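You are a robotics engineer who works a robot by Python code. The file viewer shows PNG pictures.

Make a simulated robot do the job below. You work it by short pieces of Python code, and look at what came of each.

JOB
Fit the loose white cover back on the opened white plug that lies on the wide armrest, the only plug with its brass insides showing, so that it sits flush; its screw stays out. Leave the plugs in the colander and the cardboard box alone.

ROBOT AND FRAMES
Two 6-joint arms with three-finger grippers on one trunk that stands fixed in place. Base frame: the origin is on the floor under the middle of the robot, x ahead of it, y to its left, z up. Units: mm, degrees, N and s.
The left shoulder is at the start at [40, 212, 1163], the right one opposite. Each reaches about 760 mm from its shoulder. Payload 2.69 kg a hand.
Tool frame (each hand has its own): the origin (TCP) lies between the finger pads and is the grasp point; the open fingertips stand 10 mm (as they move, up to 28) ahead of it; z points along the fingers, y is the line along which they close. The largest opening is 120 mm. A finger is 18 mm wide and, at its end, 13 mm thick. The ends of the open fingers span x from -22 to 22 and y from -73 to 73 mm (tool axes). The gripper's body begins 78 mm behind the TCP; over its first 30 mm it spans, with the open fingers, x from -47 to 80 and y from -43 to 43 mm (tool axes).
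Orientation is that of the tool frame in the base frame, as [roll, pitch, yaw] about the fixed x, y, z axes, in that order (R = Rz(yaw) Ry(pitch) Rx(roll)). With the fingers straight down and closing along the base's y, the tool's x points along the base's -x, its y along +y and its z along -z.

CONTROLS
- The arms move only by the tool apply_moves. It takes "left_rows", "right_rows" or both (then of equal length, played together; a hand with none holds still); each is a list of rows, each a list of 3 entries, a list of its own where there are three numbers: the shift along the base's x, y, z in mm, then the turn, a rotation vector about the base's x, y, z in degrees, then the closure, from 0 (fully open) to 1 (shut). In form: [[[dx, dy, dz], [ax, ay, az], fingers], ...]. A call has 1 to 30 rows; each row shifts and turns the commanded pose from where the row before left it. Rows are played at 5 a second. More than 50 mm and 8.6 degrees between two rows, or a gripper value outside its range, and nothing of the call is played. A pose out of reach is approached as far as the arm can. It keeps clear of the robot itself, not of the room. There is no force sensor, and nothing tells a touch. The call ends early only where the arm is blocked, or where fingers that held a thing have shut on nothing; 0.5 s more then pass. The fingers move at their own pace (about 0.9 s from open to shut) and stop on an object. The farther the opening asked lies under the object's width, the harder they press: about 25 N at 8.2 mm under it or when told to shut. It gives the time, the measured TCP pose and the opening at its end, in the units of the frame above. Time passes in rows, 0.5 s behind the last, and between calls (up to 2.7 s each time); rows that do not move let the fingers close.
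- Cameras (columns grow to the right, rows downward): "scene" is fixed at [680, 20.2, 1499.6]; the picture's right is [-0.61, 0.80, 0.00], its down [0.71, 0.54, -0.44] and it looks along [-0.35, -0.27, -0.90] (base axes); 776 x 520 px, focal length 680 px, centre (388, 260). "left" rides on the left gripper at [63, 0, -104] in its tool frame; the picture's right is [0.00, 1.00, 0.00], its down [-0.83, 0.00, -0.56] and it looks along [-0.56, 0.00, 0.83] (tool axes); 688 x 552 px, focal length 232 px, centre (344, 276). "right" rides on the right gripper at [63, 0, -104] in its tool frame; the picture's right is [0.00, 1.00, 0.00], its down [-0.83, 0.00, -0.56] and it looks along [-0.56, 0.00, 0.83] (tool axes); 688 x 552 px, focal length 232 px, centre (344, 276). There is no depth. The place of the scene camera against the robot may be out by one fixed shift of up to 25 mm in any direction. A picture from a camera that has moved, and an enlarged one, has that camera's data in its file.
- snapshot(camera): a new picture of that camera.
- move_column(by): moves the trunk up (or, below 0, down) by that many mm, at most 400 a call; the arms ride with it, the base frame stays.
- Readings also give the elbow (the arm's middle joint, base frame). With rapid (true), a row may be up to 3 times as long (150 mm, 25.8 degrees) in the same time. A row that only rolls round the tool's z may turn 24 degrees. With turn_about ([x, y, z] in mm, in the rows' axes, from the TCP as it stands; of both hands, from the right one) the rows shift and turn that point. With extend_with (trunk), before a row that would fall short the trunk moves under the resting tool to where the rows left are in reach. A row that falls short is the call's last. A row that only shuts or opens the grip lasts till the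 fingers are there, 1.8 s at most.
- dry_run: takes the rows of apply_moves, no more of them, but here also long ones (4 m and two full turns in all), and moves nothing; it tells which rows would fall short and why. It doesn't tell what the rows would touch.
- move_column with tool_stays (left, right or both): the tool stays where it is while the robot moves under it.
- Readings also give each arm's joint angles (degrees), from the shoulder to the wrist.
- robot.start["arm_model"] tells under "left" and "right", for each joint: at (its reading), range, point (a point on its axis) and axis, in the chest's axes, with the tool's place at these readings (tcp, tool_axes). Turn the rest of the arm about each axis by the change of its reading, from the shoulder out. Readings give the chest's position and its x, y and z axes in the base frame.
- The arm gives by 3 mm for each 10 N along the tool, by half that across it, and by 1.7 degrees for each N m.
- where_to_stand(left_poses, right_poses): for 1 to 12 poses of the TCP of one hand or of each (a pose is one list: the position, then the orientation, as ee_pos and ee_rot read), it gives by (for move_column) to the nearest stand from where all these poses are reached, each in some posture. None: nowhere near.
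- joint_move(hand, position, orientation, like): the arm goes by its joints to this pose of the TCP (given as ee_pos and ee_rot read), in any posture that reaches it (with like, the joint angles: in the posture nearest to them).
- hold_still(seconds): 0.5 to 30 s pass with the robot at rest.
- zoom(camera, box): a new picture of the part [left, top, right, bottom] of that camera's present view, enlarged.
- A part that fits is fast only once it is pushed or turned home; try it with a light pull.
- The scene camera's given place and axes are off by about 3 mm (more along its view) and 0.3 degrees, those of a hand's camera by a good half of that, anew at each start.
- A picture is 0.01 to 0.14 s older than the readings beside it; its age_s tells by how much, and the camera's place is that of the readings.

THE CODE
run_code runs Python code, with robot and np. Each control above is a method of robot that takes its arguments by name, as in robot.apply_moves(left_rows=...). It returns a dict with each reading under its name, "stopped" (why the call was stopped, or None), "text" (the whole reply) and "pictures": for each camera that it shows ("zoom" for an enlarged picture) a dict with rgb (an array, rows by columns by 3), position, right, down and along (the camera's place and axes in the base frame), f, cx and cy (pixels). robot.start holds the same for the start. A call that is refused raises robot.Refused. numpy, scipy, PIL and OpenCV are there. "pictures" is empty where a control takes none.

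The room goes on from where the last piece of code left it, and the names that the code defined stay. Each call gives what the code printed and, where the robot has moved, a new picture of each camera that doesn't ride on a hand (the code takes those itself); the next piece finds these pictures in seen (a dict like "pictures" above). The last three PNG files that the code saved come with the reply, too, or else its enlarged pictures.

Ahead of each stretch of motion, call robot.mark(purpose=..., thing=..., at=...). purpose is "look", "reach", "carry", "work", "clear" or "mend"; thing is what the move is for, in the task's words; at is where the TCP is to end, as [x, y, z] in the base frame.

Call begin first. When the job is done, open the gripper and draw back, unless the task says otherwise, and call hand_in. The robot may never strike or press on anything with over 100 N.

Request:
begin()

```text
The code runs in /workdir/runs/start0.
t: 0.0
left_ee_pos: [352.3, 211.4, 742.2]
left_ee_rot: [179.9, 0.1, 180.0]
left_finger_gap: 120.0
left_joint angles: [15.2, 0.0, 0.0, 96.3, 0.0, -112.8, 0.0]
left_elbow: [144.3, 212.0, 886.2]
right_ee_pos: [214.9, -319.7, 740.1]
right_ee_rot: [178.8, -0.5, -179.2]
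right_finger_gap: 119.8
right_joint angles: [-13.8, 35.1, 0.0, 121.2, 36.5, -103.6, 17.4]
right_elbow: [11.9, -381.1, 922.3]
trunk travel left (down, up): [-289.0, 208.0]
chest position: [-30.2, -0.7, 1166.8]
chest axes: [[0.9997, 0.0002, 0.0255], [-0.0002, 1.0, 0.0001], [-0.0255, -0.0001, 0.9997]]
at 0 s; pictures: scene
```

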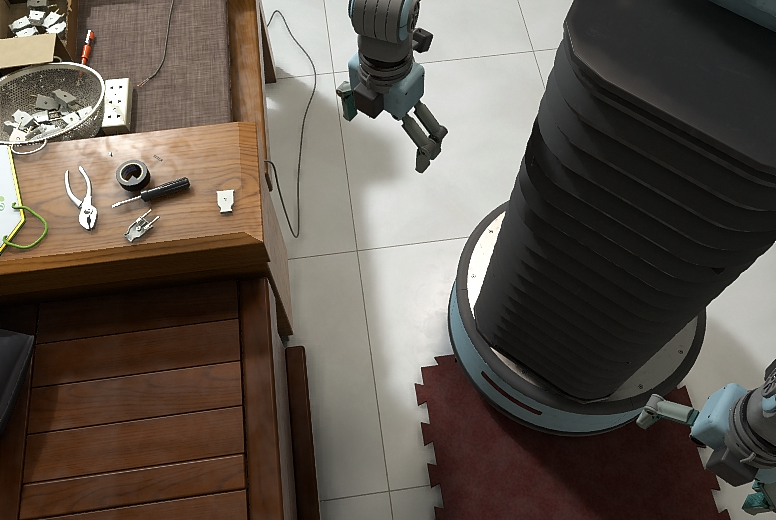

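```python
from PIL import Image
import json
print(robot.start.keys())
print({k:v for k,v in robot.start['pictures']['scene'].items() if k!='rgb'})
print(robot.start['arm_model'])
z=robot.zoom(camera='scene',box=[100,170,260,260])
print(z['text'])
Image.fromarray(z['pictures']['zoom']['rgb']).save('a.png')
for c in ['left','right']:
    s=robot.snapshot(camera=c)
    print(s['text'])
    Image.fromarray(s['pictures'][c]['rgb']).save(c+'.png')
```

```text
dict_keys(['stopped', 'text', 't', 'left_ee_pos', 'left_ee_rot', 'left_finger_gap', 'left_joint angles', 'left_elbow', 'right_ee_pos', 'right_ee_rot', 'right_finger_gap', 'right_joint angles', 'right_elbow', 'trunk travel left (down, up)', 'chest position', 'chest axes', 'pictures', 'arm_model'])
{'position': array([ 680. ,   20.2, 1499.6]), 'right': array([-0.6061,  0.7954,  0.    ]), 'down': array([ 0.7132,  0.5435, -0.4427]), 'along': array([-0.3521, -0.2683, -0.8967]), 'f': 679.7, 'cx': 388.0, 'cy': 260.0, 'age_s': 0.037}
{'left': {'at': [15.25, 0.0, 0.0, 96.26, 0.0, -112.83, 0.0], 'range': [[-66.0, 170.0], [-23.0, 147.0], [0.0, 0.0], [2.0, 144.0], [-164.0, 164.0], [-115.0, 115.0], [-172.0, 172.0]], 'point': [[69.6, 147.5, -5.6], [69.6, 212.2, -5.6], [90.5, 212.2, -91.0], [166.3, 212.2, -283.6], [247.7, 212.2, -283.5], [400.3, 212.2, -227.8], [397.6, 212.2, -282.7]], 'axis': [[0.0, -1.0, 0.0001], [0.9712, 0.0, 0.2383], [0.0, 0.0, 0.0], [0.0, -1.0, 0.0001], [-0.9394, 0.0, -0.3428], [0.0, -1.0, 0.0], [0.0486, 0.0, 0.9988]], 'slides': [False, False, False, False, False, False, False], 'tcp': [389.5, 212.2, -447.9], 'tool_axes': [[-0.9988, 0.0, 0.0486], [0.0, 1.0, 0.0], [-0.0486, 0.0, -0.9988]]}, 'right': {'at': [-13.77, 35.11, 0.0, 121.22, 36.53, -103.58, 17.37], 'range': [[-66.0, 170.0], [-23.0, 147.0], [0.0, 0.0], [2.0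, 144.0], [-164.0, 164.0], [-115.0, 115.0], [-172.0, 172.0]], 'point': [[69.6, -147.3, -5.5], [69.6, -211.9, -5.5], [50.7, -262.5, -74.9], [33.3, -380.6, -244.1], [113.7, -371.4, -252.5], [265.8, -323.0, -222.6], [262.5, -321.9, -277.5]], 'axis': [[0.0, -1.0, 0.0001], [-0.9649, 0.0, 0.2628], [0.0, 0.0, 0.0], [0.1511, -0.818, 0.555], [0.9365, 0.2982, 0.1844], [0.3098, -0.9501, -0.0368], [-0.0603, 0.0191, -0.998]], 'slides': [False, False, False, False, False, False, False], 'tcp': [252.5, -318.8, -442.5], 'tool_axes': [[-0.9981, -0.0136, 0.06], [-0.0124, 0.9997, 0.0198], [-0.0603, 0.0191, -0.998]]}}
4.85 times; it has an f, cx and cy of its own
taken
taken
at 0 s; pictures: a.png, left.png, right.png
```

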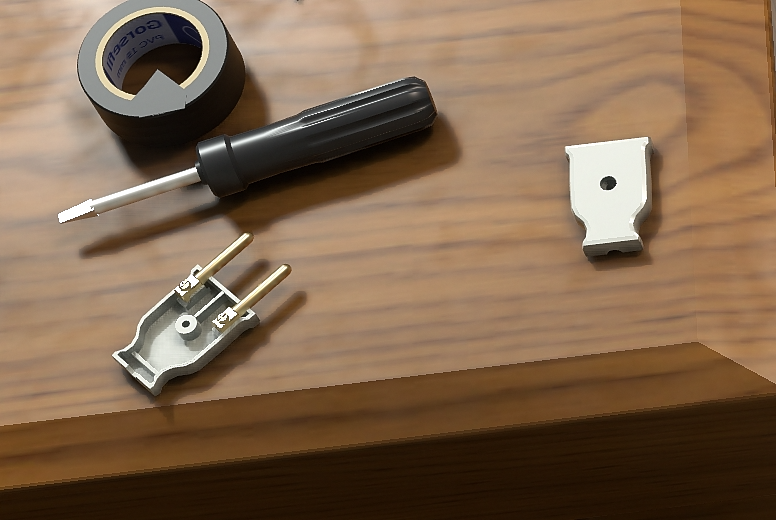

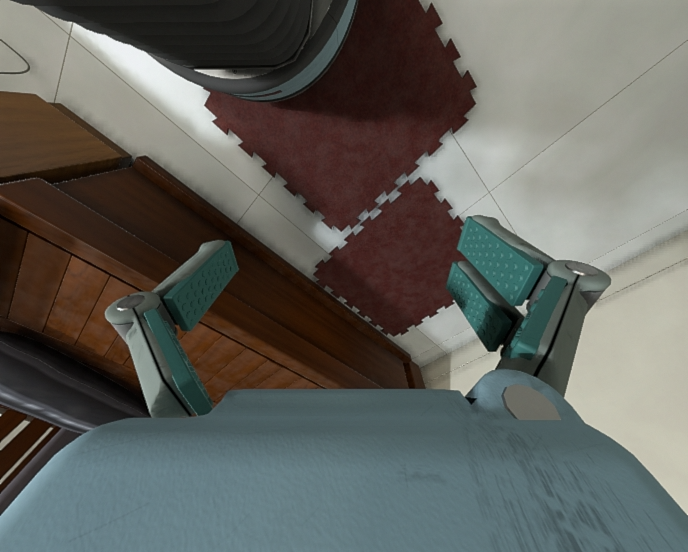

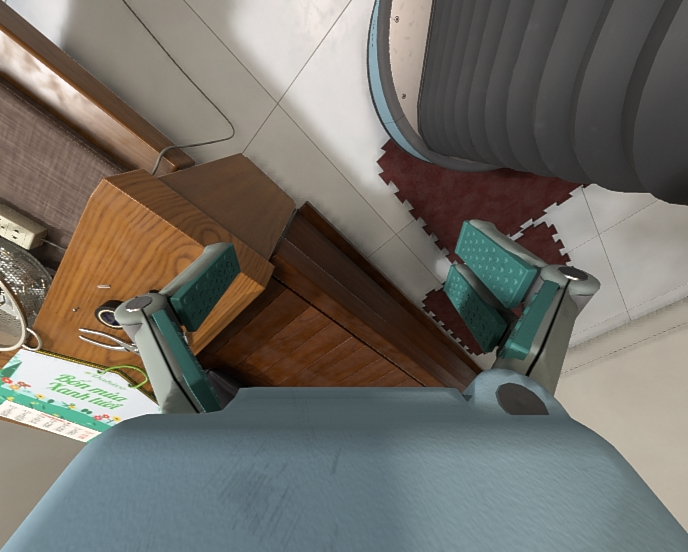

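```python
def Z(cam,box,name):
    z=robot.zoom(camera=cam,box=box)
    p=z['pictures']['zoom']
    Image.fromarray(p['rgb']).save(name)
    print(name,p['rgb'].shape,{k:v for k,v in p.items() if k!='rgb'})
    return p
zp=Z('scene',[109,203,169,248],'a.png')
zc=Z('scene',[196,178,256,223],'b.png')
zr=Z('right',[20,140,320,400],'c.png')
```

```text
a.png (520, 776, 3) {'position': array([ 680. ,   20.2, 1499.6]), 'right': array([-0.6061,  0.7954,  0.    ]), 'down': array([ 0.7132,  0.5435, -0.4427]), 'along': array([-0.3521, -0.2683, -0.8967]), 'f': 7854.2, 'cx': 3265.3, 'cy': 658.7, 'age_s': 0.037}
b.png (520, 776, 3) {'position': array([ 680. ,   20.2, 1499.6]), 'right': array([-0.6061,  0.7954,  0.    ]), 'down': array([ 0.7132,  0.5435, -0.4427]), 'along': array([-0.3521, -0.2683, -0.8967]), 'f': 7854.2, 'cx': 2260.0, 'cy': 947.6, 'age_s': 0.037}
c.png (552, 688, 3) {'position': array([ 153.1, -322. ,  845.4]), 'right': array([-0.0181,  0.9996,  0.0192]), 'down': array([0.8368, 0.0047, 0.5475]), 'along': array([ 0.5472,  0.026 , -0.8366]), 'f': 492.3, 'cx': 713.4, 'cy': 288.7, 'age_s': 0.022}
at 0 s; pictures: a.png, b.png, c.png
```

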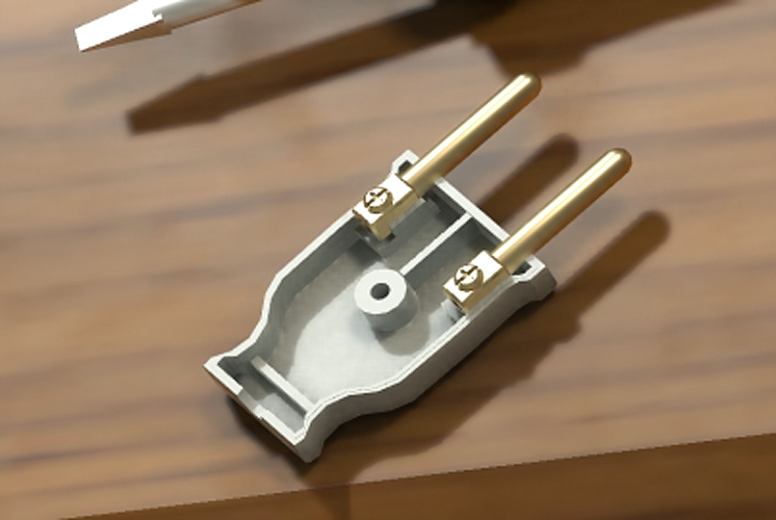

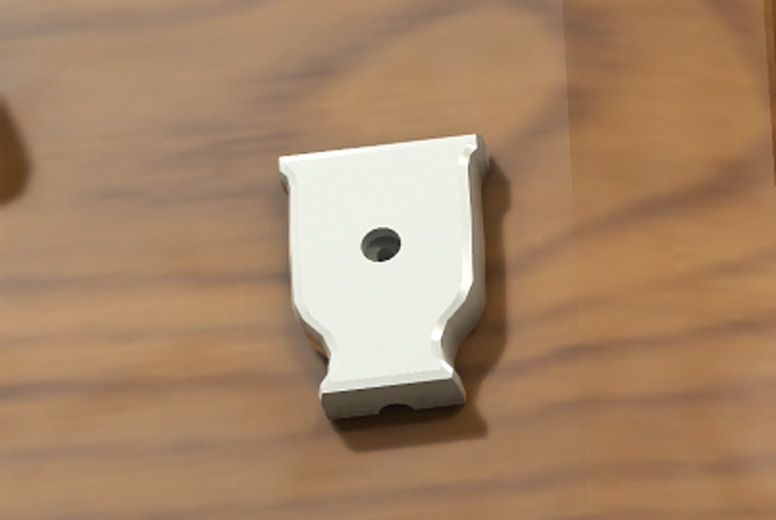

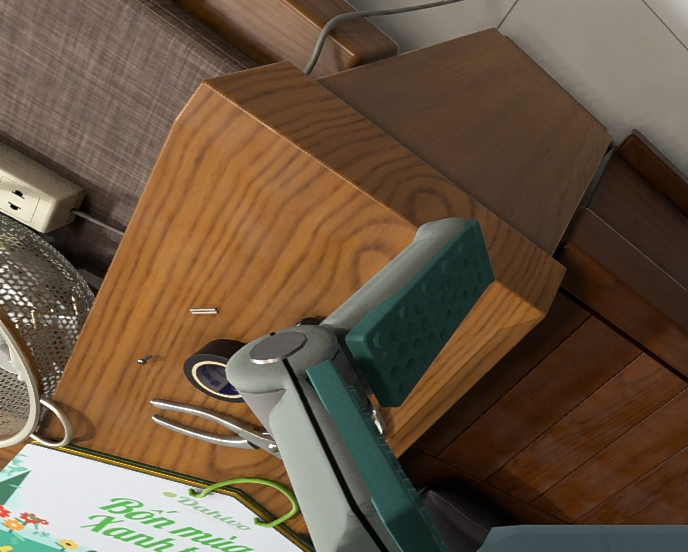

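```python
zs=Z('scene',[55,135,185,222],'a.png')
zr2=Z('right',[65,265,135,345],'b.png')
zs2=Z('scene',[190,100,310,290],'c.png')
```

```text
a.png (520, 776, 3) {'position': array([ 680. ,   20.2, 1499.6]), 'right': array([-0.6061,  0.7954,  0.    ]), 'down': array([ 0.7132,  0.5435, -0.4427]), 'along': array([-0.3521, -0.2683, -0.8967]), 'f': 4057.2, 'cx': 1987.8, 'cy': 746.5, 'age_s': 0.037}
b.png (552, 688, 3) {'position': array([ 153.1, -322. ,  845.4]), 'right': array([-0.0181,  0.9996,  0.0192]), 'down': array([0.8368, 0.0047, 0.5475]), 'along': array([ 0.5472,  0.026 , -0.8366]), 'f': 1600.1, 'cx': 2027.6, 'cy': 75.9, 'age_s': 0.022}
c.png (520, 776, 3) {'position': array([ 680. ,   20.2, 1499.6]), 'right': array([-0.6061,  0.7954,  0.    ]), 'down': array([ 0.7132,  0.5435, -0.4427]), 'along': array([-0.3521, -0.2683, -0.8967]), 'f': 1860.2, 'cx': 765.7, 'cy': 437.9, 'age_s': 0.037}
at 0 s; pictures: a.png, b.png, c.png
```

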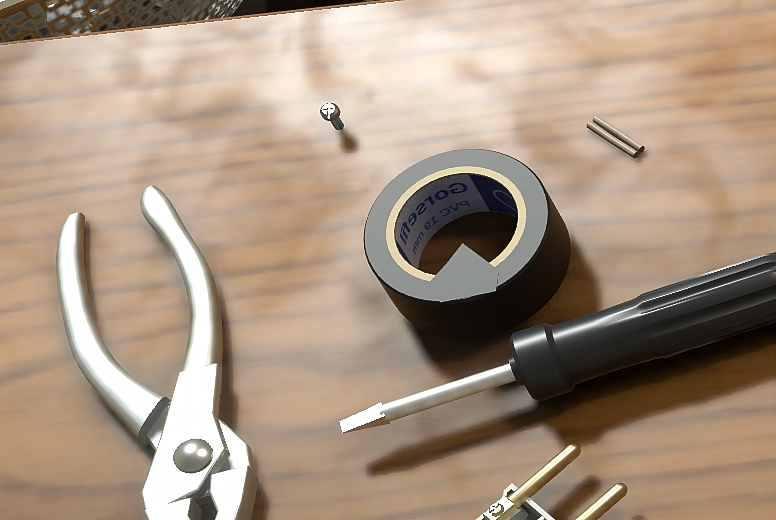

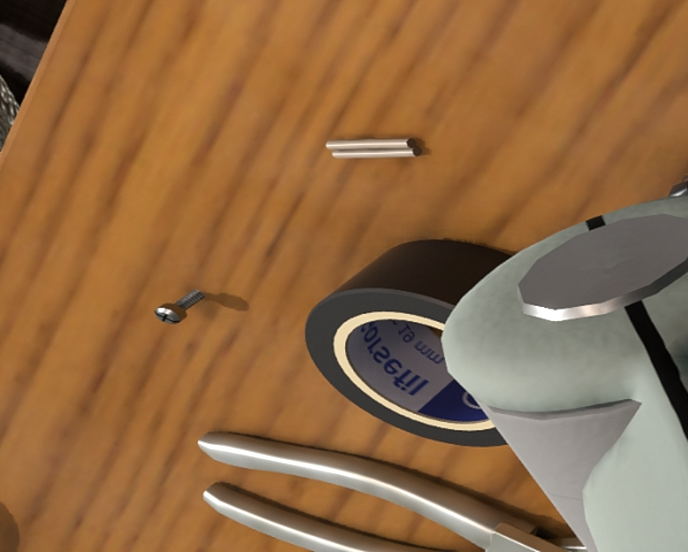

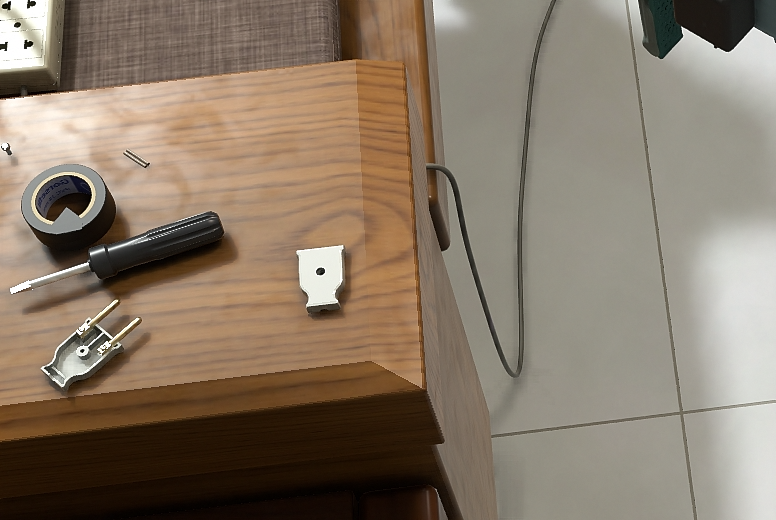

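```python
from scipy.spatial.transform import Rotation as Rot
def ray(p,u,v):
    d=np.array(p['along'])+np.array(p['right'])*(u-p['cx'])/p['f']+np.array(p['down'])*(v-p['cy'])/p['f']
    return np.array(p['position'],float),d/np.linalg.norm(d)
def tri(rays):
    A=np.zeros((3,3));b=np.zeros(3)
    for o,d in rays:
        M=np.eye(3)-np.outer(d,d);A+=M;b+=M@o
    x=np.linalg.solve(A,b)
    return x,[np.round((x-o)-d*((x-o)@d),2) for o,d in rays]
def onz(p,u,v,z,sh=np.zeros(3)):
    o,d=ray(p,u,v);o=o+sh;return o+d*(z-o[2])/d[2]
def proj(p,x,sh=np.zeros(3)):
    d=np.array(x)-p['position']-sh
    return np.array([p['cx']+p['f']*(d@p['right'])/(d@p['along']),p['cy']+p['f']*(d@p['down'])/(d@p['along'])])
np.set_printoptions(suppress=True,precision=2)
for n,a,b in [('head',(330,110),(168,314)),('screwtip',(339,127),(199,294)),('pin',(640,152),(415,148)),('pinb',(591,123),(329,150)),('pl1',(151,189),(201,441)),('pl2',(78,215),(206,493))]:
    print(n,tri([ray(zs,*a),ray(zr2,*b)]))
print('corner',tri([ray(zs2,403,62),ray(zr,204,81)]))
print('corner',tri([ray(zs2,357,60),ray(zr,175,122)]))
g1=Z('scene',[330,60,480,180],'a.png')
g2=Z('scene',[620,370,776,520],'b.png')
```

```text
head (array([ 427.72, -770.64,  536.98]), [array([-0.38, -0.68,  0.66]), array([ 0.38,  0.68, -0.66])])
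screwtip (array([ 428.13, -770.67,  529.01]), [array([-0.37, -0.69,  0.66]), array([ 0.37,  0.69, -0.66])])
pin (array([ 382.15, -694.11,  529.64]), [array([-0.13, -0.3 ,  0.26]), array([ 0.13,  0.3 , -0.26])])
pinb (array([ 383.08, -713.84,  529.17]), [array([-0.38, -0.8 ,  0.72]), array([ 0.38,  0.8 , -0.72])])
pl1 (array([ 476.11, -794.64,  532.74]), [array([-0.48, -0.88,  0.84]), array([ 0.48,  0.88, -0.84])])
pl2 (array([ 494.86, -803.48,  533.77]), [array([-0.47, -0.86,  0.82]), array([ 0.47,  0.86, -0.82])])
corner (array([ 218.12, -631.17,  513.  ]), [array([ 0.08,  0.2 , -0.17]), array([-0.08, -0.2 ,  0.17])])
corner (array([ 240.24, -648.94,  525.41]), [array([-0.24, -0.5 ,  0.45]), array([ 0.24,  0.5 , -0.45])])
a.png (520, 776, 3) {'position': array([ 680. ,   20.2, 1499.6]), 'right': array([-0.61,  0.8 ,  0.  ]), 'down': array([ 0.71,  0.54, -0.44]), 'along': array([-0.35, -0.27, -0.9 ]), 'f': 2945.3, 'cx': 314.3, 'cy': 866.7, 'age_s': 0.037}
b.png (520, 776, 3) {'position': array([ 680. ,   20.2, 1499.6]), 'right': array([-0.61,  0.8 ,  0.  ]), 'down': array([ 0.71,  0.54, -0.44]), 'along': array([-0.35, -0.27, -0.9 ]), 'f': 2356.2, 'cx': -569.1, 'cy': -381.3, 'age_s': 0.037}
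at 0 s; pictures: a.png, b.png
```

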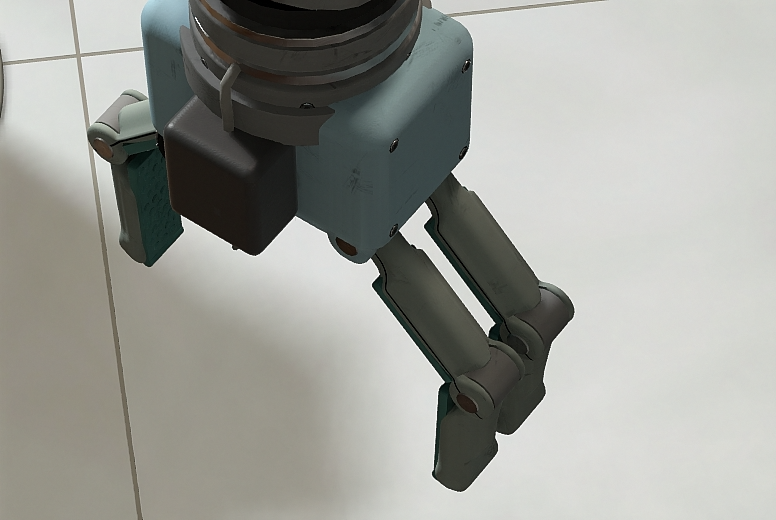

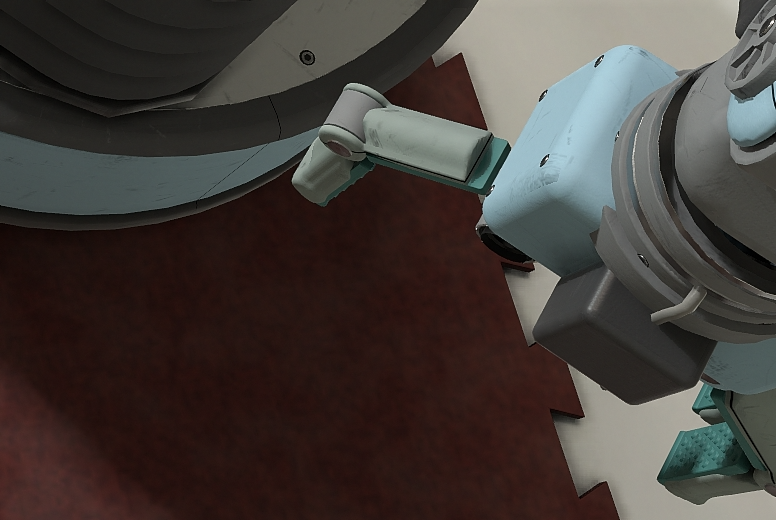

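```python
fs=Z('scene',[280,220,560,520],'a.png')
fr=Z('right',[230,60,500,280],'b.png')
fl=Z('left',[40,0,380,270],'c.png')
```

```text
a.png (520, 776, 3) {'position': array([ 680. ,   20.2, 1499.6]), 'right': array([-0.61,  0.8 ,  0.  ]), 'down': array([ 0.71,  0.54, -0.44]), 'along': array([-0.35, -0.27, -0.9 ]), 'f': 1178.1, 'cx': 332.5, 'cy': 69.3, 'age_s': 0.037}
b.png (552, 688, 3) {'position': array([ 153.1, -322. ,  845.4]), 'right': array([-0.02,  1.  ,  0.02]), 'down': array([0.84, 0.  , 0.55]), 'along': array([ 0.55,  0.03, -0.84]), 'f': 581.9, 'cx': 291.3, 'cy': 542.0, 'age_s': 0.022}
c.png (552, 688, 3) {'position': array([289.8, 213.7, 846.2]), 'right': array([ 0.01,  1.  , -0.  ]), 'down': array([ 0.83, -0.  ,  0.56]), 'along': array([ 0.56, -0.  , -0.83]), 'f': 469.3, 'cx': 615.2, 'cy': 558.5, 'age_s': 0.035}
at 0 s; pictures: a.png, b.png, c.png
```

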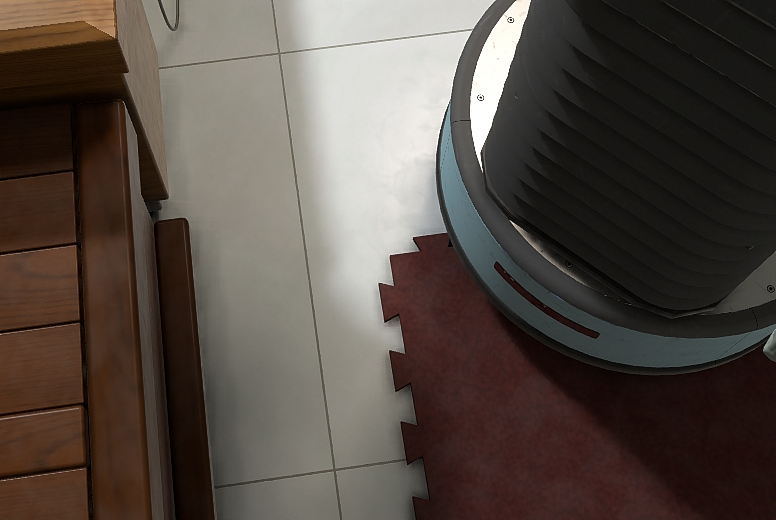

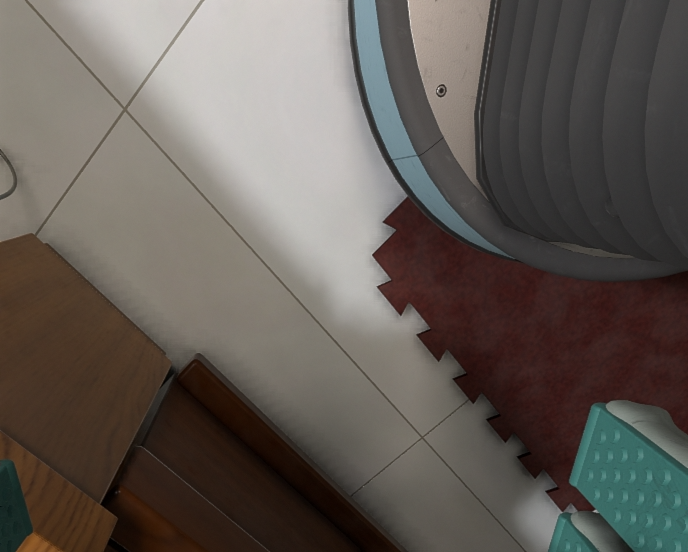

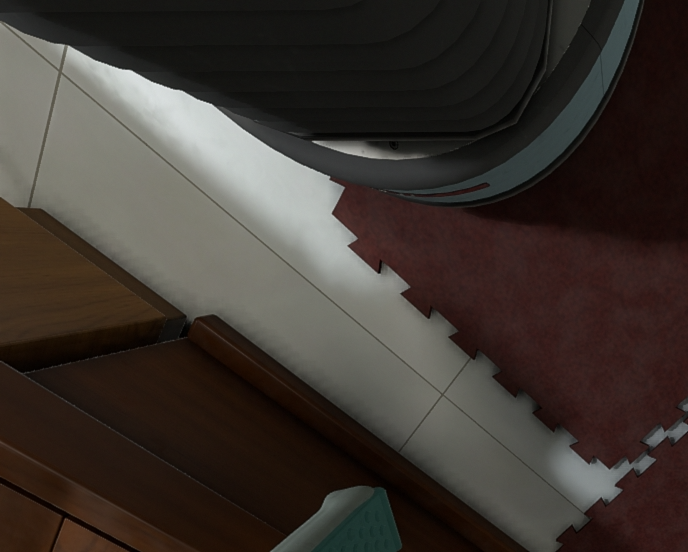

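```python
for a,b,c in [((279,53),(126,109),(61,71)),((334,470),(423,437),(443,394))]:
    print(onz(fs,*a,0),onz(fr,*b,0),onz(fl,*c,0),tri([ray(fr,*b),ray(fl,*c)]),tri([ray(fs,*a),ray(fr,*b)]))
def pose(r,h='right'):
    return np.array(r[h+'_ee_pos'],float),Rot.from_euler('xyz',r[h+'_ee_rot'],degrees=True).as_matrix()
P,R=pose(robot.start)
for t in [(-9,-60,10),(9,-60,10),(-22,60,10),(-4,60,10),(22,60,10),(-22,73,10),(-4,73,10)]:
    print(t,proj(g1,P+R@np.array(t)))
P,R=pose(robot.start,'left')
for t in [(-9,-60,10),(9,-60,10),(-22,60,10),(-4,60,10),(22,60,10),(-22,73,10),(-4,73,10)]:
    print(t,proj(g2,P+R@np.array(t)))
print(onz(zp,380,291,535),onz(zc,381,244,536))
```

```text
[ 116.85 -505.06    0.  ] [ 105.51 -498.9     0.  ] [ 103.16 -495.26    0.  ] (array([ 103.71, -499.44,   -4.52]), [array([-1.55,  0.4 ,  0.  ]), array([ 1.55, -0.4 , -0.  ])]) (array([ 106.12, -508.66,  -24.06]), [array([-2.01,  4.54, -0.84]), array([ 2.01, -4.54,  0.84])])
[522.07 -97.83   0.  ] [509.14 -93.74   0.  ] [508.57 -91.07   0.  ] (array([510.13, -92.63,  -3.78]), [array([-0.53,  0.14, -0.18]), array([ 0.53, -0.14,  0.18])]) (array([517.74, -94.49, -13.46]), [array([-2.91,  4.4 , -0.04]), array([ 2.91, -4.4 ,  0.04])])
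(-9, -60, 10) [185.88 250.22]
(9, -60, 10) [219.39 214.42]
(-22, 60, 10) [464.33 455.97]
(-4, 60, 10) [497.36 417.29]
(22, 60, 10) [544.28 362.34]
(-22, 73, 10) [498.49 476.23]
(-4, 73, 10) [531.42 437.26]
(-9, -60, 10) [347.02 184.65]
(9, -60, 10) [372.78 140.82]
(-22, 60, 10) [676.88 454.07]
(-4, 60, 10) [701.07 405.7 ]
(22, 60, 10) [735.29 337.3 ]
(-22, 73, 10) [716.53 481.06]
(-4, 73, 10) [740.49 432.22]
[ 500.69 -625.02  535.  ] [ 375.32 -550.15  536.  ]
at 0 s; pictures: none, as the robot has not moved
```

```python
from scipy.optimize import least_squares
def cam_adj(p,dt,dr):
    q=dict(p);Rr=Rot.from_rotvec(np.radians(dr)).as_matrix()
    q['position']=np.array(p['position'])+dt
    for k in ['right','down','along']: q[k]=Rr@np.array(p[k])
    return q
Pr,Rr_=pose(robot.start);Pl,Rl_=pose(robot.start,'left')
def perp(r,x):
    o,d=r;return (x-o)-d*((x-o)@d)
pairs=[((330,110),(168,314)),((339,127),(199,294)),((640,152),(415,148)),((591,123),(329,150)),((151,189),(201,441)),((78,215),(206,493))]
def res(x):
    S=lambda p:cam_adj(p,x[0:3],x[3:6]);Rr=lambda p:cam_adj(p,x[6:9],x[9:12]);L=lambda p:cam_adj(p,x[12:15],x[15:18])
    r=[x[0:3]/15,x[3:6]/.25,x[6:9]/1.5,x[9:12]/.2,x[12:15]/1.5,x[15:18]/.2]
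    for a,b,c in [((279,53),(126,109),(61,71)),((334,470),(423,437),(443,394))]:
        A,B,C=onz(S(fs),*a,0),onz(Rr(fr),*b,0),onz(L(fl),*c,0)
        r+=[(A-B)/1.5,(A-C)/2.5]
    for a,b in pairs:
        r.append(tri([ray(S(zs),*a),ray(Rr(zr2),*b)])[1][0]/.5)
    for t,uv in [((-9,-60,10),(149,266)),((9,-60,10),(183,231)),((-22,60,10),(433,474))]:
        r.append(perp(ray(S(g1),*uv),Pr+Rr_@np.array(t))/1.5)
    for t,uv in [((-9,-60,10),(322,206)),((-22,60,10),(657,478))]:
        r.append(perp(ray(S(g2),*uv),Pl+Rl_@np.array(t))/1.5)
    return np.concatenate(r)
sol=least_squares(res,np.zeros(18));X=sol.x;print(X,sol.cost)
S=lambda p:cam_adj(p,X[0:3],X[3:6])
for a,b in pairs: print(tri([ray(S(zs),*a),ray(cam_adj(zr2,X[6:9],X[9:12]),*b)])[0])
```

```text
[-2.61 -0.14 -0.92  0.22  0.49 -0.18 -0.51  0.1   0.47  0.1   0.23 -0.07
 -0.16 -0.01  0.11 -0.07  0.12 -0.05] 15.846892257410685
[ 417.35 -757.66  544.9 ]
[ 417.71 -757.59  537.18]
[ 372.45 -681.65  539.04]
[ 373.38 -701.    538.48]
[ 465.   -781.95  539.85]
[ 483.5  -790.92  540.51]
at 0 s; pictures: none, as the robot has not moved
```

```python
import cv2
def rect(p,c,yaw,half=35,s=10):
    # top view centred on c; picture right = direction yaw, picture up = yaw+90
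    n=int(2*half*s);u,v=np.meshgrid(np.arange(n),np.arange(n))
    a=np.radians(yaw);ex=np.array([np.cos(a),np.sin(a),0]);ey=np.array([-np.sin(a),np.cos(a),0])
    W=np.array(c)+((u+.5-n/2)/s)[...,None]*ex-((v+.5-n/2)/s)[...,None]*ey
    d=W-p['position'];zz=d@p['along']
    mu=p['cx']+p['f']*(d@p['right'])/zz-.5;mv=p['cy']+p['f']*(d@p['down'])/zz-.5
    return cv2.remap(p['rgb'],mu.astype('f4'),mv.astype('f4'),cv2.INTER_CUBIC)
def grid(im,s=10,step=5):
    im=im.copy();n=im.shape[0];o=im.copy()
    for k in range(-20,21):
        q=int(n/2+k*step*s)
        if 0<=q<n:
            col=(255,0,0) if k==0 else (0,160,255)
            cv2.line(o,(q,0),(q,n),col,1);cv2.line(o,(0,q),(n,q),col,1)
    return cv2.addWeighted(im,.65,o,.35,0)
zt=543
pc=[onz(S(zp),*u,zt) for u in [(408,150),(547,266),(204,365),(301,449),(380,291)]]
cc=[onz(S(zc),*u,zt) for u in [(279,157),(477,134),(321,393),(452,377),(381,244)]]
for q in (pc,cc):
    q=np.array(q);print(q);ax=(q[2]+q[3]-q[0]-q[1])/2
    print('len',np.linalg.norm(ax),'ang',np.degrees(np.arctan2(ax[1],ax[0])),'w',np.linalg.norm(q[0]-q[1]),np.linalg.norm(q[2]-q[3]),'c',q[:4].mean(0))
ang=lambda q:np.degrees(np.arctan2(*((q[2]+q[3]-q[0]-q[1])[[1,0]])))
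Image.fromarray(np.hstack([grid(rect(S(zp),np.mean(pc[:4],0),ang(pc))),grid(rect(S(zc),np.mean(cc[:4],0),ang(cc)))])).save('a.png')
```

```text
[[ 471.62 -627.77  543.  ]
 [ 472.95 -598.83  543.  ]
 [ 512.64 -624.96  543.  ]
 [ 513.68 -604.67  543.  ]
 [ 489.77 -614.3   543.  ]]
len 40.90085577893432 ang -2.1310214930681637 w 28.968996024564117 20.317450122770843 c [ 492.72 -614.06  543.  ]
[[ 363.35 -562.71  543.  ]
 [ 343.35 -542.94  543.  ]
 [ 388.25 -530.97  543.  ]
 [ 375.16 -518.15  543.  ]
 [ 365.17 -541.16  543.  ]]
len 40.03384737984207 ang 44.9109490447654 w 28.11879669470993 18.315654915165695 c [ 367.53 -538.7   543.  ]
at 0 s; pictures: a.png
```

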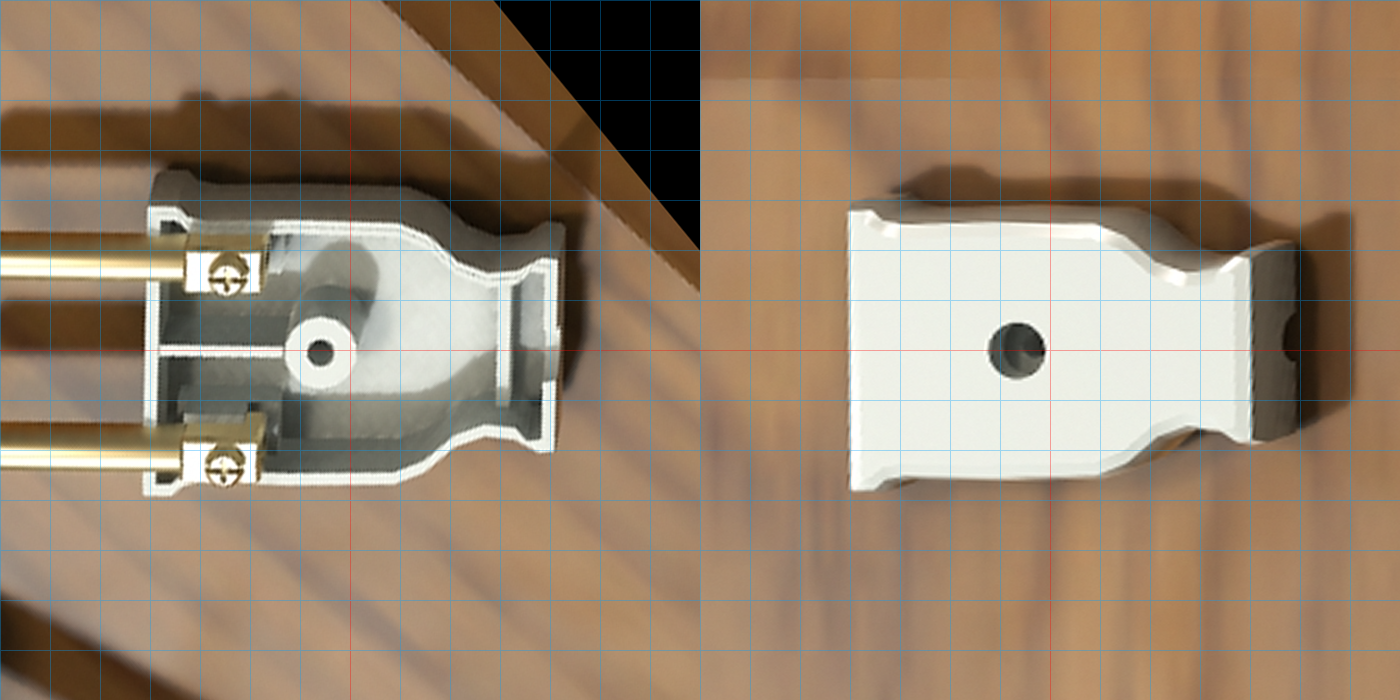

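```python
def Rtool(yaw,al,be,flip=False):
    R0=np.array([[-1,0,0],[0,1,0],[0,0,-1.]])
    if flip: R0=R0@np.diag([-1,-1,1.])
    return Rot.from_euler('z',yaw,degrees=True).as_matrix()@Rot.from_euler('x',-be,degrees=True).as_matrix()@Rot.from_euler('y',-al,degrees=True).as_matrix()@R0
def eul(R): return [float(v) for v in Rot.from_matrix(R).as_euler('xyz',degrees=True)]
def wts(P,R):
    return robot.where_to_stand(right_poses=[[float(v) for v in P]+eul(R)])
print(Rtool(0,20,10))
R=Rtool(-2,0,0);print(wts(np.array([493,-614,547])-22*R[:,2],R))
R=Rtool(45,0,0);print(wts(np.array([367,-539,540])-22*R[:,2],R))
R=Rtool(-2,30,20);print(wts(np.array([493,-614,547])-22*R[:,2],R))
```

```text
[[-0.94  0.    0.34]
 [-0.06  0.98 -0.16]
 [-0.34 -0.17 -0.93]]
{'stopped': None, 'text': 'by: None', 'by': None, 'pictures': {}}
{'stopped': None, 'text': 'by: -200.0', 'by': -200.0, 'pictures': {}}
{'stopped': None, 'text': 'by: None', 'by': None, 'pictures': {}}
at 0 s; pictures: scene
```

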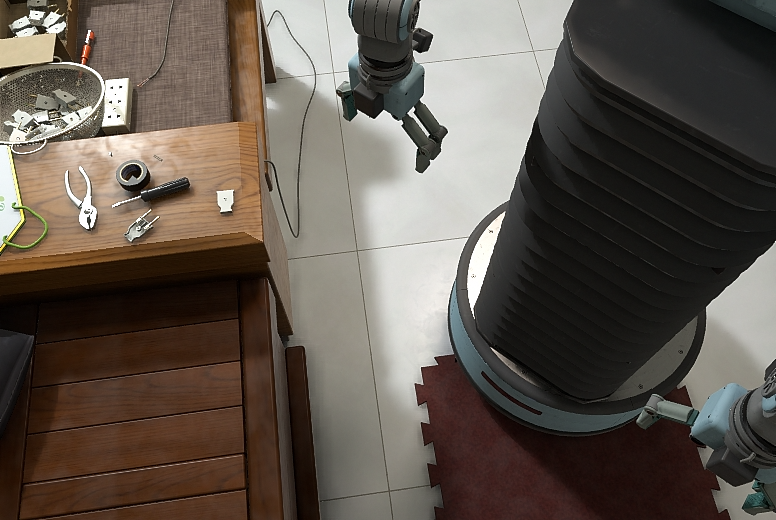

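```python
AM=robot.start['arm_model']['right']
def fk(q,r=robot.start,dz=0):
    T=np.eye(4)
    for i in range(7):
        ax=np.array(AM['axis'][i]);
        if np.linalg.norm(ax)<.1: continue
        ax=ax/np.linalg.norm(ax);p=np.array(AM['point'][i]);Ri=Rot.from_rotvec(ax*np.radians(q[i]-AM['at'][i])).as_matrix()
        Ti=np.eye(4);Ti[:3,:3]=Ri;Ti[:3,3]=p-Ri@p;T=T@Ti
    C=np.array(r['chest axes']).T;c=np.array(r['chest position'])+[0,0,dz]
    P=c+C@(T[:3,:3]@np.array(AM['tcp'])+T[:3,3]);R=C@T[:3,:3]@np.array(AM['tool_axes']).T
    return P,R
print(fk(robot.start['right_joint angles']),pose(robot.start))
sh0=np.array(robot.start['chest position'])+np.array(robot.start['chest axes']).T@np.array(AM['point'][1]);print(sh0)
for al in [0,10,20,30,40,50,60]:
    row=[]
    for be in [0,10,20,30,40]:
        R=Rtool(-2,al,be);P=np.array([493,-614,547])-22*R[:,2]
        W=P-220*R[:,2]
        row.append((round(np.linalg.norm(W-sh0+[0,0,289])),wts(P,R)['by']))
    print(al,row)
```

```text
(array([ 233.26, -319.52,  730.65]), array([[-1.  , -0.01, -0.04],
       [-0.01,  1.  ,  0.02],
       [ 0.04,  0.02, -1.  ]])) (array([ 214.9, -319.7,  740.1]), array([[-1.  , -0.01, -0.01],
       [-0.01,  1.  ,  0.02],
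       [ 0.01,  0.02, -1.  ]]))
[  39.56 -212.59 1163.06]
0 [(612, None), (587, None), (565, None), (549, None), (540, None)]
10 [(581, None), (555, None), (533, None), (516, None), (505, None)]
20 [(553, None), (527, None), (505, None), (488, None), (478, None)]
30 [(531, None), (506, None), (485, None), (469, -200.0), (459, -200.0)]
40 [(515, None), (493, None), (473, None), (459, -200.0), (450, -200.0)]
50 [(507, None), (488, None), (472, None), (459, -200.0), (452, -200.0)]
60 [(507, None), (492, None), (480, None), (470, None), (465, None)]
at 0 s; pictures: scene
```

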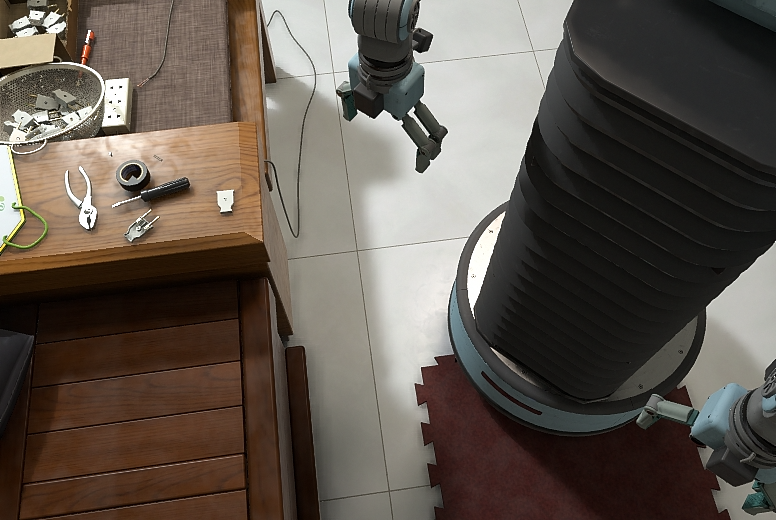

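```python
for flip in (False,True):
  print('flip',flip)
  for al in [0,10,20,30,40,50]:
    row=[]
    for be in [0,5,10,15,20,30]:
        R=Rtool(-2,al,be,flip);P=np.array([493,-614,547])-22*R[:,2]
        W=P-220*R[:,2]
        row.append((round(np.linalg.norm(W-sh0+[0,0,289])),wts(P+[0,0,89],R)['by']))
    print(al,row)
P0,R0=pose(robot.start)
def rows_to(P0,R0,P1,R1,g,n=1):
    rv=Rot.from_matrix(R1@R0.T).as_rotvec(degrees=True)
    return [[[float(v) for v in (P1-P0)/n],[float(v) for v in rv/n],float(g)] for i in range(n)]
for al,be in [(0,0),(20,10),(30,0),(40,0)]:
    R=Rtool(-2,al,be);P=np.array([493,-614,547+289])-22*R[:,2]
    print(al,be,robot.dry_run(right_rows=rows_to(P0,R0,P,R,0,10))['text'])
```

```text
flip False
0 [(612, None), (599, None), (587, None), (575, None), (565, None), (549, None)]
10 [(581, None), (567, None), (555, None), (543, None), (533, None), (516, None)]
20 [(553, None), (540, None), (527, None), (516, None), (505, -200.0), (488, -200.0)]
30 [(531, None), (518, None), (506, -200.0), (495, -200.0), (485, -200.0), (469, -200.0)]
40 [(515, None), (504, -200.0), (493, -200.0), (483, -200.0), (473, -200.0), (459, -200.0)]
50 [(507, -200.0), (497, -200.0), (488, -200.0), (479, -200.0), (472, -200.0), (459, -200.0)]
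flip True
0 [(612, None), (599, None), (587, None), (575, None), (565, None), (549, None)]
10 [(581, None), (567, None), (555, None), (543, None), (533, None), (516, None)]
20 [(553, None), (540, None), (527, None), (516, None), (505, -200.0), (488, -200.0)]
30 [(531, None), (518, None), (506, -200.0), (495, -200.0), (485, -200.0), (469, -200.0)]
40 [(515, None), (504, -200.0), (493, -200.0), (483, -200.0), (473, -200.0), (459, -200.0)]
50 [(507, -200.0), (497, -200.0), (488, -200.0), (479, -200.0), (472, -200.0), (459, -200.0)]
0 0 right hand would fall short: row 9, 10 (row 9: the arm is stretched; short by 42.0 mm and 0.0 degrees; no clear posture reaches the last pose from here; with extend_with the robot looks for a place from which the rows are in reach)
20 10 every row is in reach
30 0 every row is in reach
40 0 every row is in reach
at 0 s; pictures: scene
```

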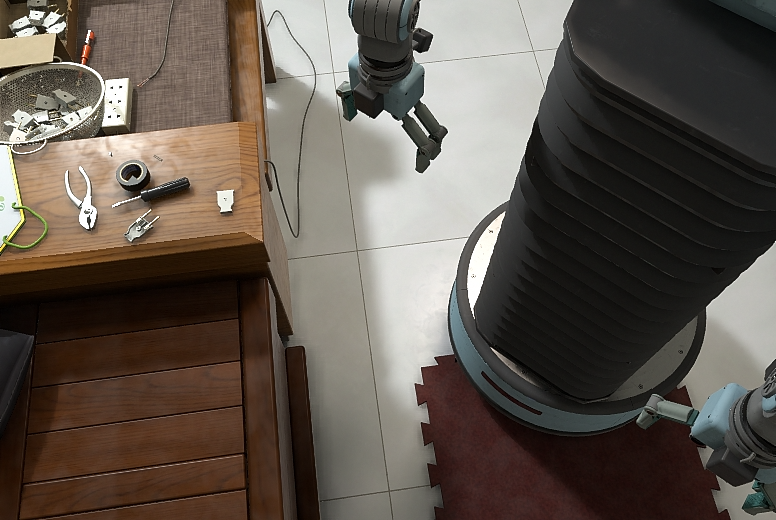

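```python
C0=np.array(robot.start['chest axes']).T;c0=np.array(robot.start['chest position'])
cn=np.array([0,0,1163.])
def fk2(q,dz=0):
    P,R=fk(q)
    return c0+C0@(P-cn+[0,0,dz]),C0@R
print(fk2(robot.start['right_joint angles']))
idx=[0,1,3,4,5,6]
lo=np.array(AM['range'])[idx,0];hi=np.array(AM['range'])[idx,1]
def ik(P,R,dz,q0):
    def f(x):
        q=np.zeros(7);q[idx]=x;p,r=fk2(q,dz)
        return np.r_[p-P,Rot.from_matrix(r@R.T).as_rotvec()*300]
    s=least_squares(f,np.array(q0,float)[idx]);q=np.zeros(7);q[idx]=s.x
    return q,round(float(np.linalg.norm(s.fun)),1)
q0=[40,45,0,60,45,-90,-100]
for name,c,yaw,al,be in [('cover',[367,-539,540],45,0,0),('cover up',[367,-539,580],45,0,0),('cover15',[367,-539,540],45,15,6),('plug',[493,-614,540],-2,28,12),('plug up',[493,-614,590],-2,28,12),('plug near',[410,-545,547],-2,0,0),('B1',[456,-583,547],-27,15,0)]:
    for dz in (-289,-230):
        R=Rtool(yaw,al,be,True);print(name,dz,ik(np.array(c)-24*R[:,2],R,dz,q0))
big=Z('scene',[40,105,290,275],'b.png')
im=grid(rect(S(big),[420,-620,540],0,half=180,s=2.5),s=2.5,step=20)
Image.fromarray(im).save('a.png')
```

```text
(array([ 214.08, -320.13,  740.5 ]), array([[-1.  , -0.01, -0.01],
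       [-0.01,  1.  ,  0.02],
       [ 0.01,  0.02, -1.  ]]))
cover -289 (array([  35.51,   48.73,    0.  ,   60.87,   38.56, -105.59, -247.29]), 0.0)
cover -230 (array([  33.85,   44.78,    0.  ,   51.78,   35.27,  -95.48, -250.93]), 0.0)
cover up -289 (array([  39.15,   50.44,    0.  ,   64.  ,   39.1 , -111.91, -246.33]), 0.0)
cover up -230 (array([  34.89,   47.39,    0.  ,   58.13,   37.37, -102.43, -248.42]), 0.0)
cover15 -289 (array([  15.91,   62.31,    0.  ,   70.54,   69.04,  -85.44, -242.79]), 0.0)
cover15 -230 (array([  16.22,   55.44,    0.  ,   62.25,   63.44,  -79.87, -249.25]), 0.0)
plug -289 (array([  45.83,   44.89,    0.  ,   37.81,   34.58,  -64.33, -216.1 ]), 0.0)
plug -230 (array([  54.15,   40.84,    0.  ,   12.02,   34.5 ,  -46.96, -228.21]), 4.6)
plug up -289 (array([  47.29,   47.36,    0.  ,   46.15,   34.22,  -73.49, -212.69]), 0.0)
plug up -230 (array([  46.94,   44.1 ,    0.  ,   34.37,   34.16,  -62.04, -217.6 ]), 0.0)
plug near -289 (array([  53.9 ,   41.66,    0.  ,   37.57,   22.51,  -99.5 , -210.25]), 0.0)
plug near -230 (array([  61.28,   38.46,    0.  ,   12.02,   16.78,  -80.36, -216.06]), 0.9)
B1 -289 (array([  51.77,   43.16,    0.  ,   37.83,   26.02,  -83.49, -186.04]), 0.0)
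B1 -230 (array([  59.55,   39.68,    0.  ,   12.02,   21.84,  -64.7 , -193.48]), 1.4)
b.png (520, 776, 3) {'position': array([ 680. ,   20.2, 1499.6]), 'right': array([-0.61,  0.8 ,  0.  ]), 'down': array([ 0.71,  0.54, -0.44]), 'along': array([-0.35, -0.27, -0.9 ]), 'f': 2079.0, 'cx': 1070.1, 'cy': 474.1, 'age_s': 0.037}
at 0 s; pictures: b.png, a.png
```

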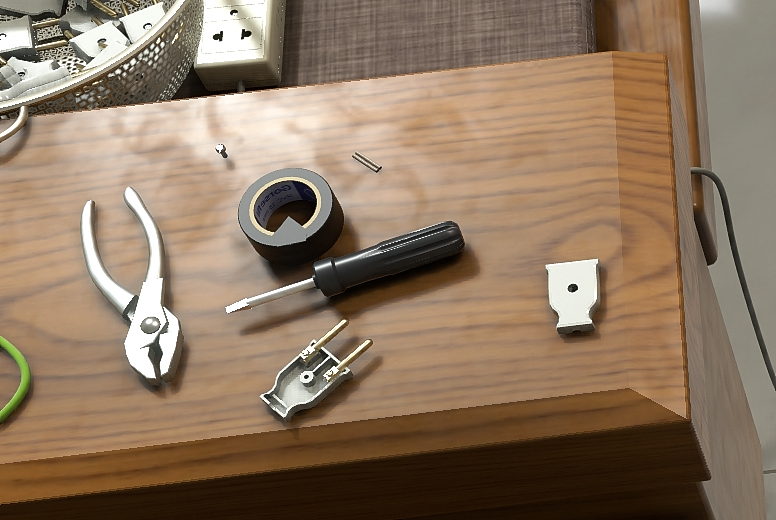

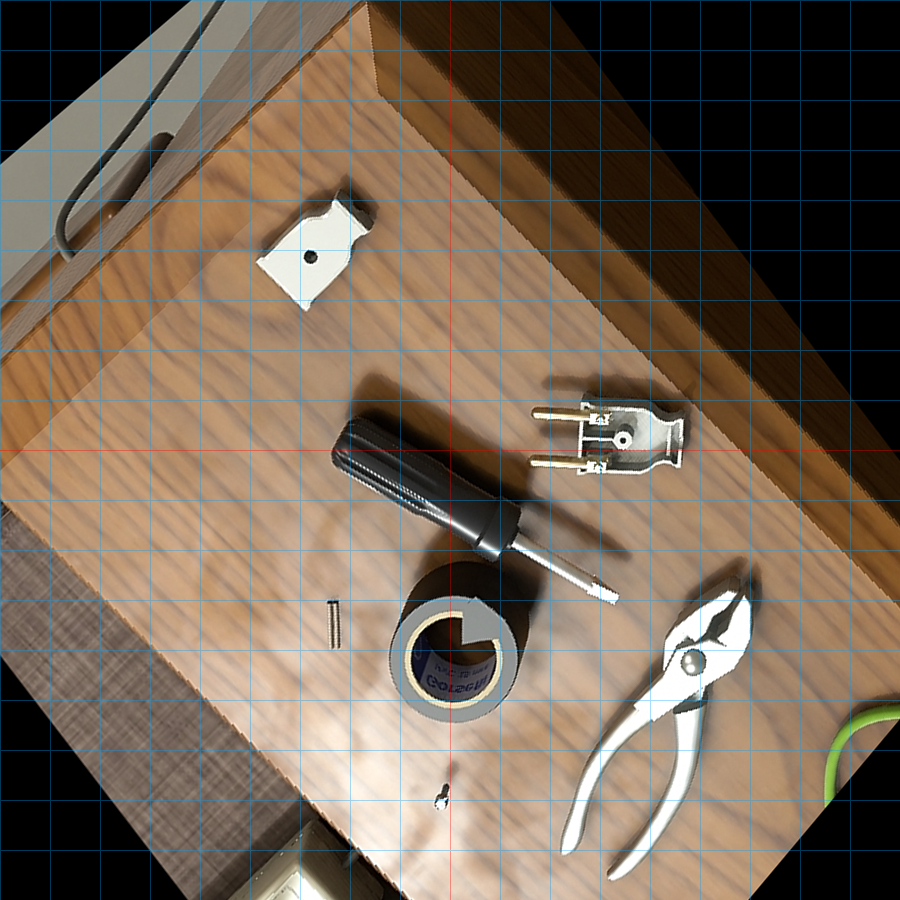

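```python
def prof(n,ramp=3):
    v=np.array([min(1,(i+1)/(ramp+1),(n-i)/(ramp+1)) for i in range(n)]);return np.r_[0,np.cumsum(v)/v.sum()]
def rows_from(poses,gs):
    out=[]
    for (Pa,Ra),(Pb,Rb),g in zip(poses[:-1],poses[1:],gs):
        out.append([[float(v) for v in Pb-Pa],[float(v) for v in Rot.from_matrix(Rb@Ra.T).as_rotvec(degrees=True)],float(g)])
    return out
G=lambda gap:1-gap/120
R1=Rtool(-2,28,12,True);P1=np.array([395,-535,660.])
Rmid=Rot.from_euler('z',-182,degrees=True).as_matrix()@R0
lean=Rot.from_matrix(R1@Rmid.T).as_rotvec()
ss=prof(26,3)
poses=[(P0+(P1-P0)*s,Rot.from_rotvec(lean*s).as_matrix()@Rot.from_euler('z',-182*s,degrees=True).as_matrix()@R0) for s in ss]
rowsA=rows_from(poses,[G(40)*min(1,1.5*s) for s in ss[1:]])
print(max(np.linalg.norm(r[1]) for r in rowsA))
q=robot.start['right_joint angles']
for p in poses[::2]:
    q,e=ik(*p,0,q);print(q,e)
for dz in (-100,-200,-289):
    q,e=ik(*poses[-1],dz,q);print(dz,q,e)
print(robot.dry_run(right_rows=rowsA)['text'])
```

```text
7.912299280079727
[ -13.68   34.97    0.    121.03   36.48 -103.51   17.22] 0.0
[ -13.62   35.94    0.    119.65   36.62 -101.31   22.5 ] 0.0
[-13.37  37.85   0.   116.31  36.71 -96.3   34.61] 0.0
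[-12.85  39.44   0.   112.25  36.52 -90.78  48.18] 0.0
[-12.03  40.46   0.   107.9   36.08 -85.48  61.47] 0.0
[-10.84  40.96   0.   103.23  35.49 -80.37  74.5 ] 0.0
[ -9.26  41.03   0.    98.17  34.82 -75.37  87.28] 0.0
[ -7.24  40.75   0.    92.65  34.17 -70.43  99.77] 0.0
[ -4.74  40.19   0.    86.57  33.65 -65.48 111.94] 0.0
[ -1.7   39.42   0.    79.8   33.38 -60.41 123.66] 0.0
[  1.98  38.5    0.    72.1   33.52 -55.11 134.74] 0.0
[  6.49  37.47   0.    63.08  34.37 -49.43 144.79] 0.0
[ 11.45  36.5    0.    53.47  36.11 -43.93 152.07] 0.0
[ 14.04  36.05   0.    48.53  37.35 -41.33 154.41] 0.0
-100 [  4.96  48.3    0.    77.44  39.7  -58.75 172.12] 0.0
-200 [  3.36  63.17   0.    92.27  49.91 -68.59 182.95] 0.0
-289 [  7.63  75.5    0.    98.08  61.13 -75.08 187.55] 0.0
every row is in reach
at 0 s; pictures: scene
```

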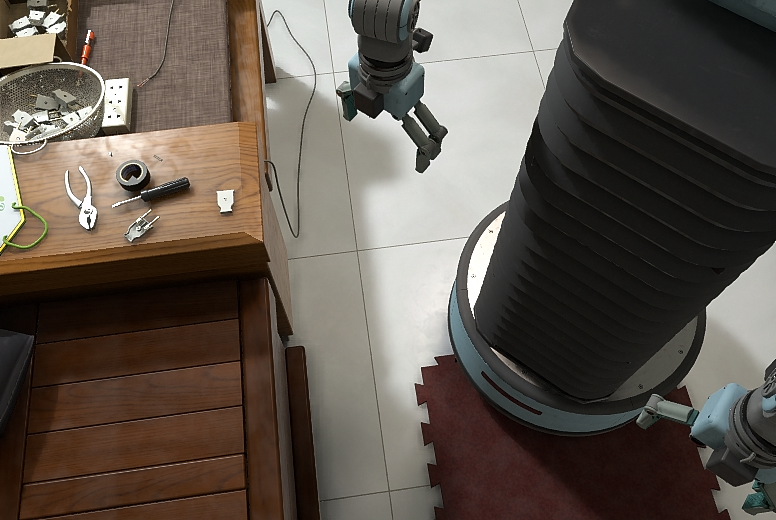

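```python
qq=[40,45,0,60,45,-80,140]
for name,c,yaw,al,be in [('wp',[405,-540,640],20,20,18),('wp',[405,-540,640],25,16,18),('plug',[493,-614,540],-2,28,12),('plug up',[480,-605,575],-2,28,12),
   ('moved',[440,-574,540],-2,28,12),('moved',[440,-574,540],-10,28,12),('moved',[440,-574,540],-18,28,12),
   ('cover',[367,-539,540],45,10,0),('cover up',[367,-539,570],45,10,0),
   ('fit',[440,-574,545],-2,10,0),('fit',[440,-574,545],-10,10,0),('fit',[440,-574,545],-10,12,0),('fit',[440,-574,545],-10,10,3),('fit',[432,-568,545],-10,10,0),('back',[465,-592,545],-6,17,4)]:
    R=Rtool(yaw,al,be,True);print(name,yaw,al,be,ik(np.array(c)-27*R[:,2],R,-289,qq))
```

```text
wp 20 20 18 (array([ 14.63,  71.61,   0.  ,  94.06,  62.  , -82.88, 159.89]), 0.0)
wp 25 16 18 (array([ 21.38,  66.4 ,   0.  ,  91.27,  57.61, -91.19, 151.74]), 0.0)
plug -2 28 12 (array([ 44.9 ,  45.28,   0.  ,  39.69,  34.96, -65.27, 144.77]), 0.0)
plug up -2 28 12 (array([ 38.46,  49.46,   0.  ,  55.71,  38.49, -74.19, 152.77]), 0.0)
moved -2 28 12 (array([ 17.3 ,  55.03,   0.  ,  75.42,  45.98, -70.37, 167.46]), 0.0)
moved -10 28 12 (array([ 18.51,  52.66,   0.  ,  77.39,  38.89, -73.77, 177.22]), 0.0)
moved -18 28 12 (array([ 20.57,  49.75,   0.  ,  78.16,  31.85, -77.75, 185.48]), 0.0)
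cover 45 10 0 (array([ 30.18,  55.07,   0.  ,  60.6 ,  55.11, -98.88, 112.44]), 0.0)
cover up 45 10 0 (array([  32.6 ,   56.8 ,    0.  ,   63.15,   56.04, -103.22,  114.23]), 0.0)
fit -2 10 0 (array([ 59.05,  43.76,   0.  ,  26.26,  25.88, -85.75, 143.57]), 0.0)
fit -10 10 0 (array([ 55.95,  43.74,   0.  ,  31.53,  26.41, -87.28, 153.81]), 0.0)
fit -10 12 0 (array([ 50.73,  45.12,   0.  ,  38.77,  30.94, -88.07, 156.32]), 0.0)
fit -10 10 3 (array([ 51.96,  43.32,   0.  ,  38.71,  25.62, -89.05, 156.99]), 0.0)
fit -10 10 0 (array([ 49.39,  45.12,   0.  ,  41.52,  30.87, -91.15, 157.78]), 0.0)
back -6 17 4 (array([ 54.93,  43.9 ,   0.  ,  31.16,  27.99, -78.52, 148.57]), 0.0)
at 0 s; pictures: none, as the robot has not moved
```

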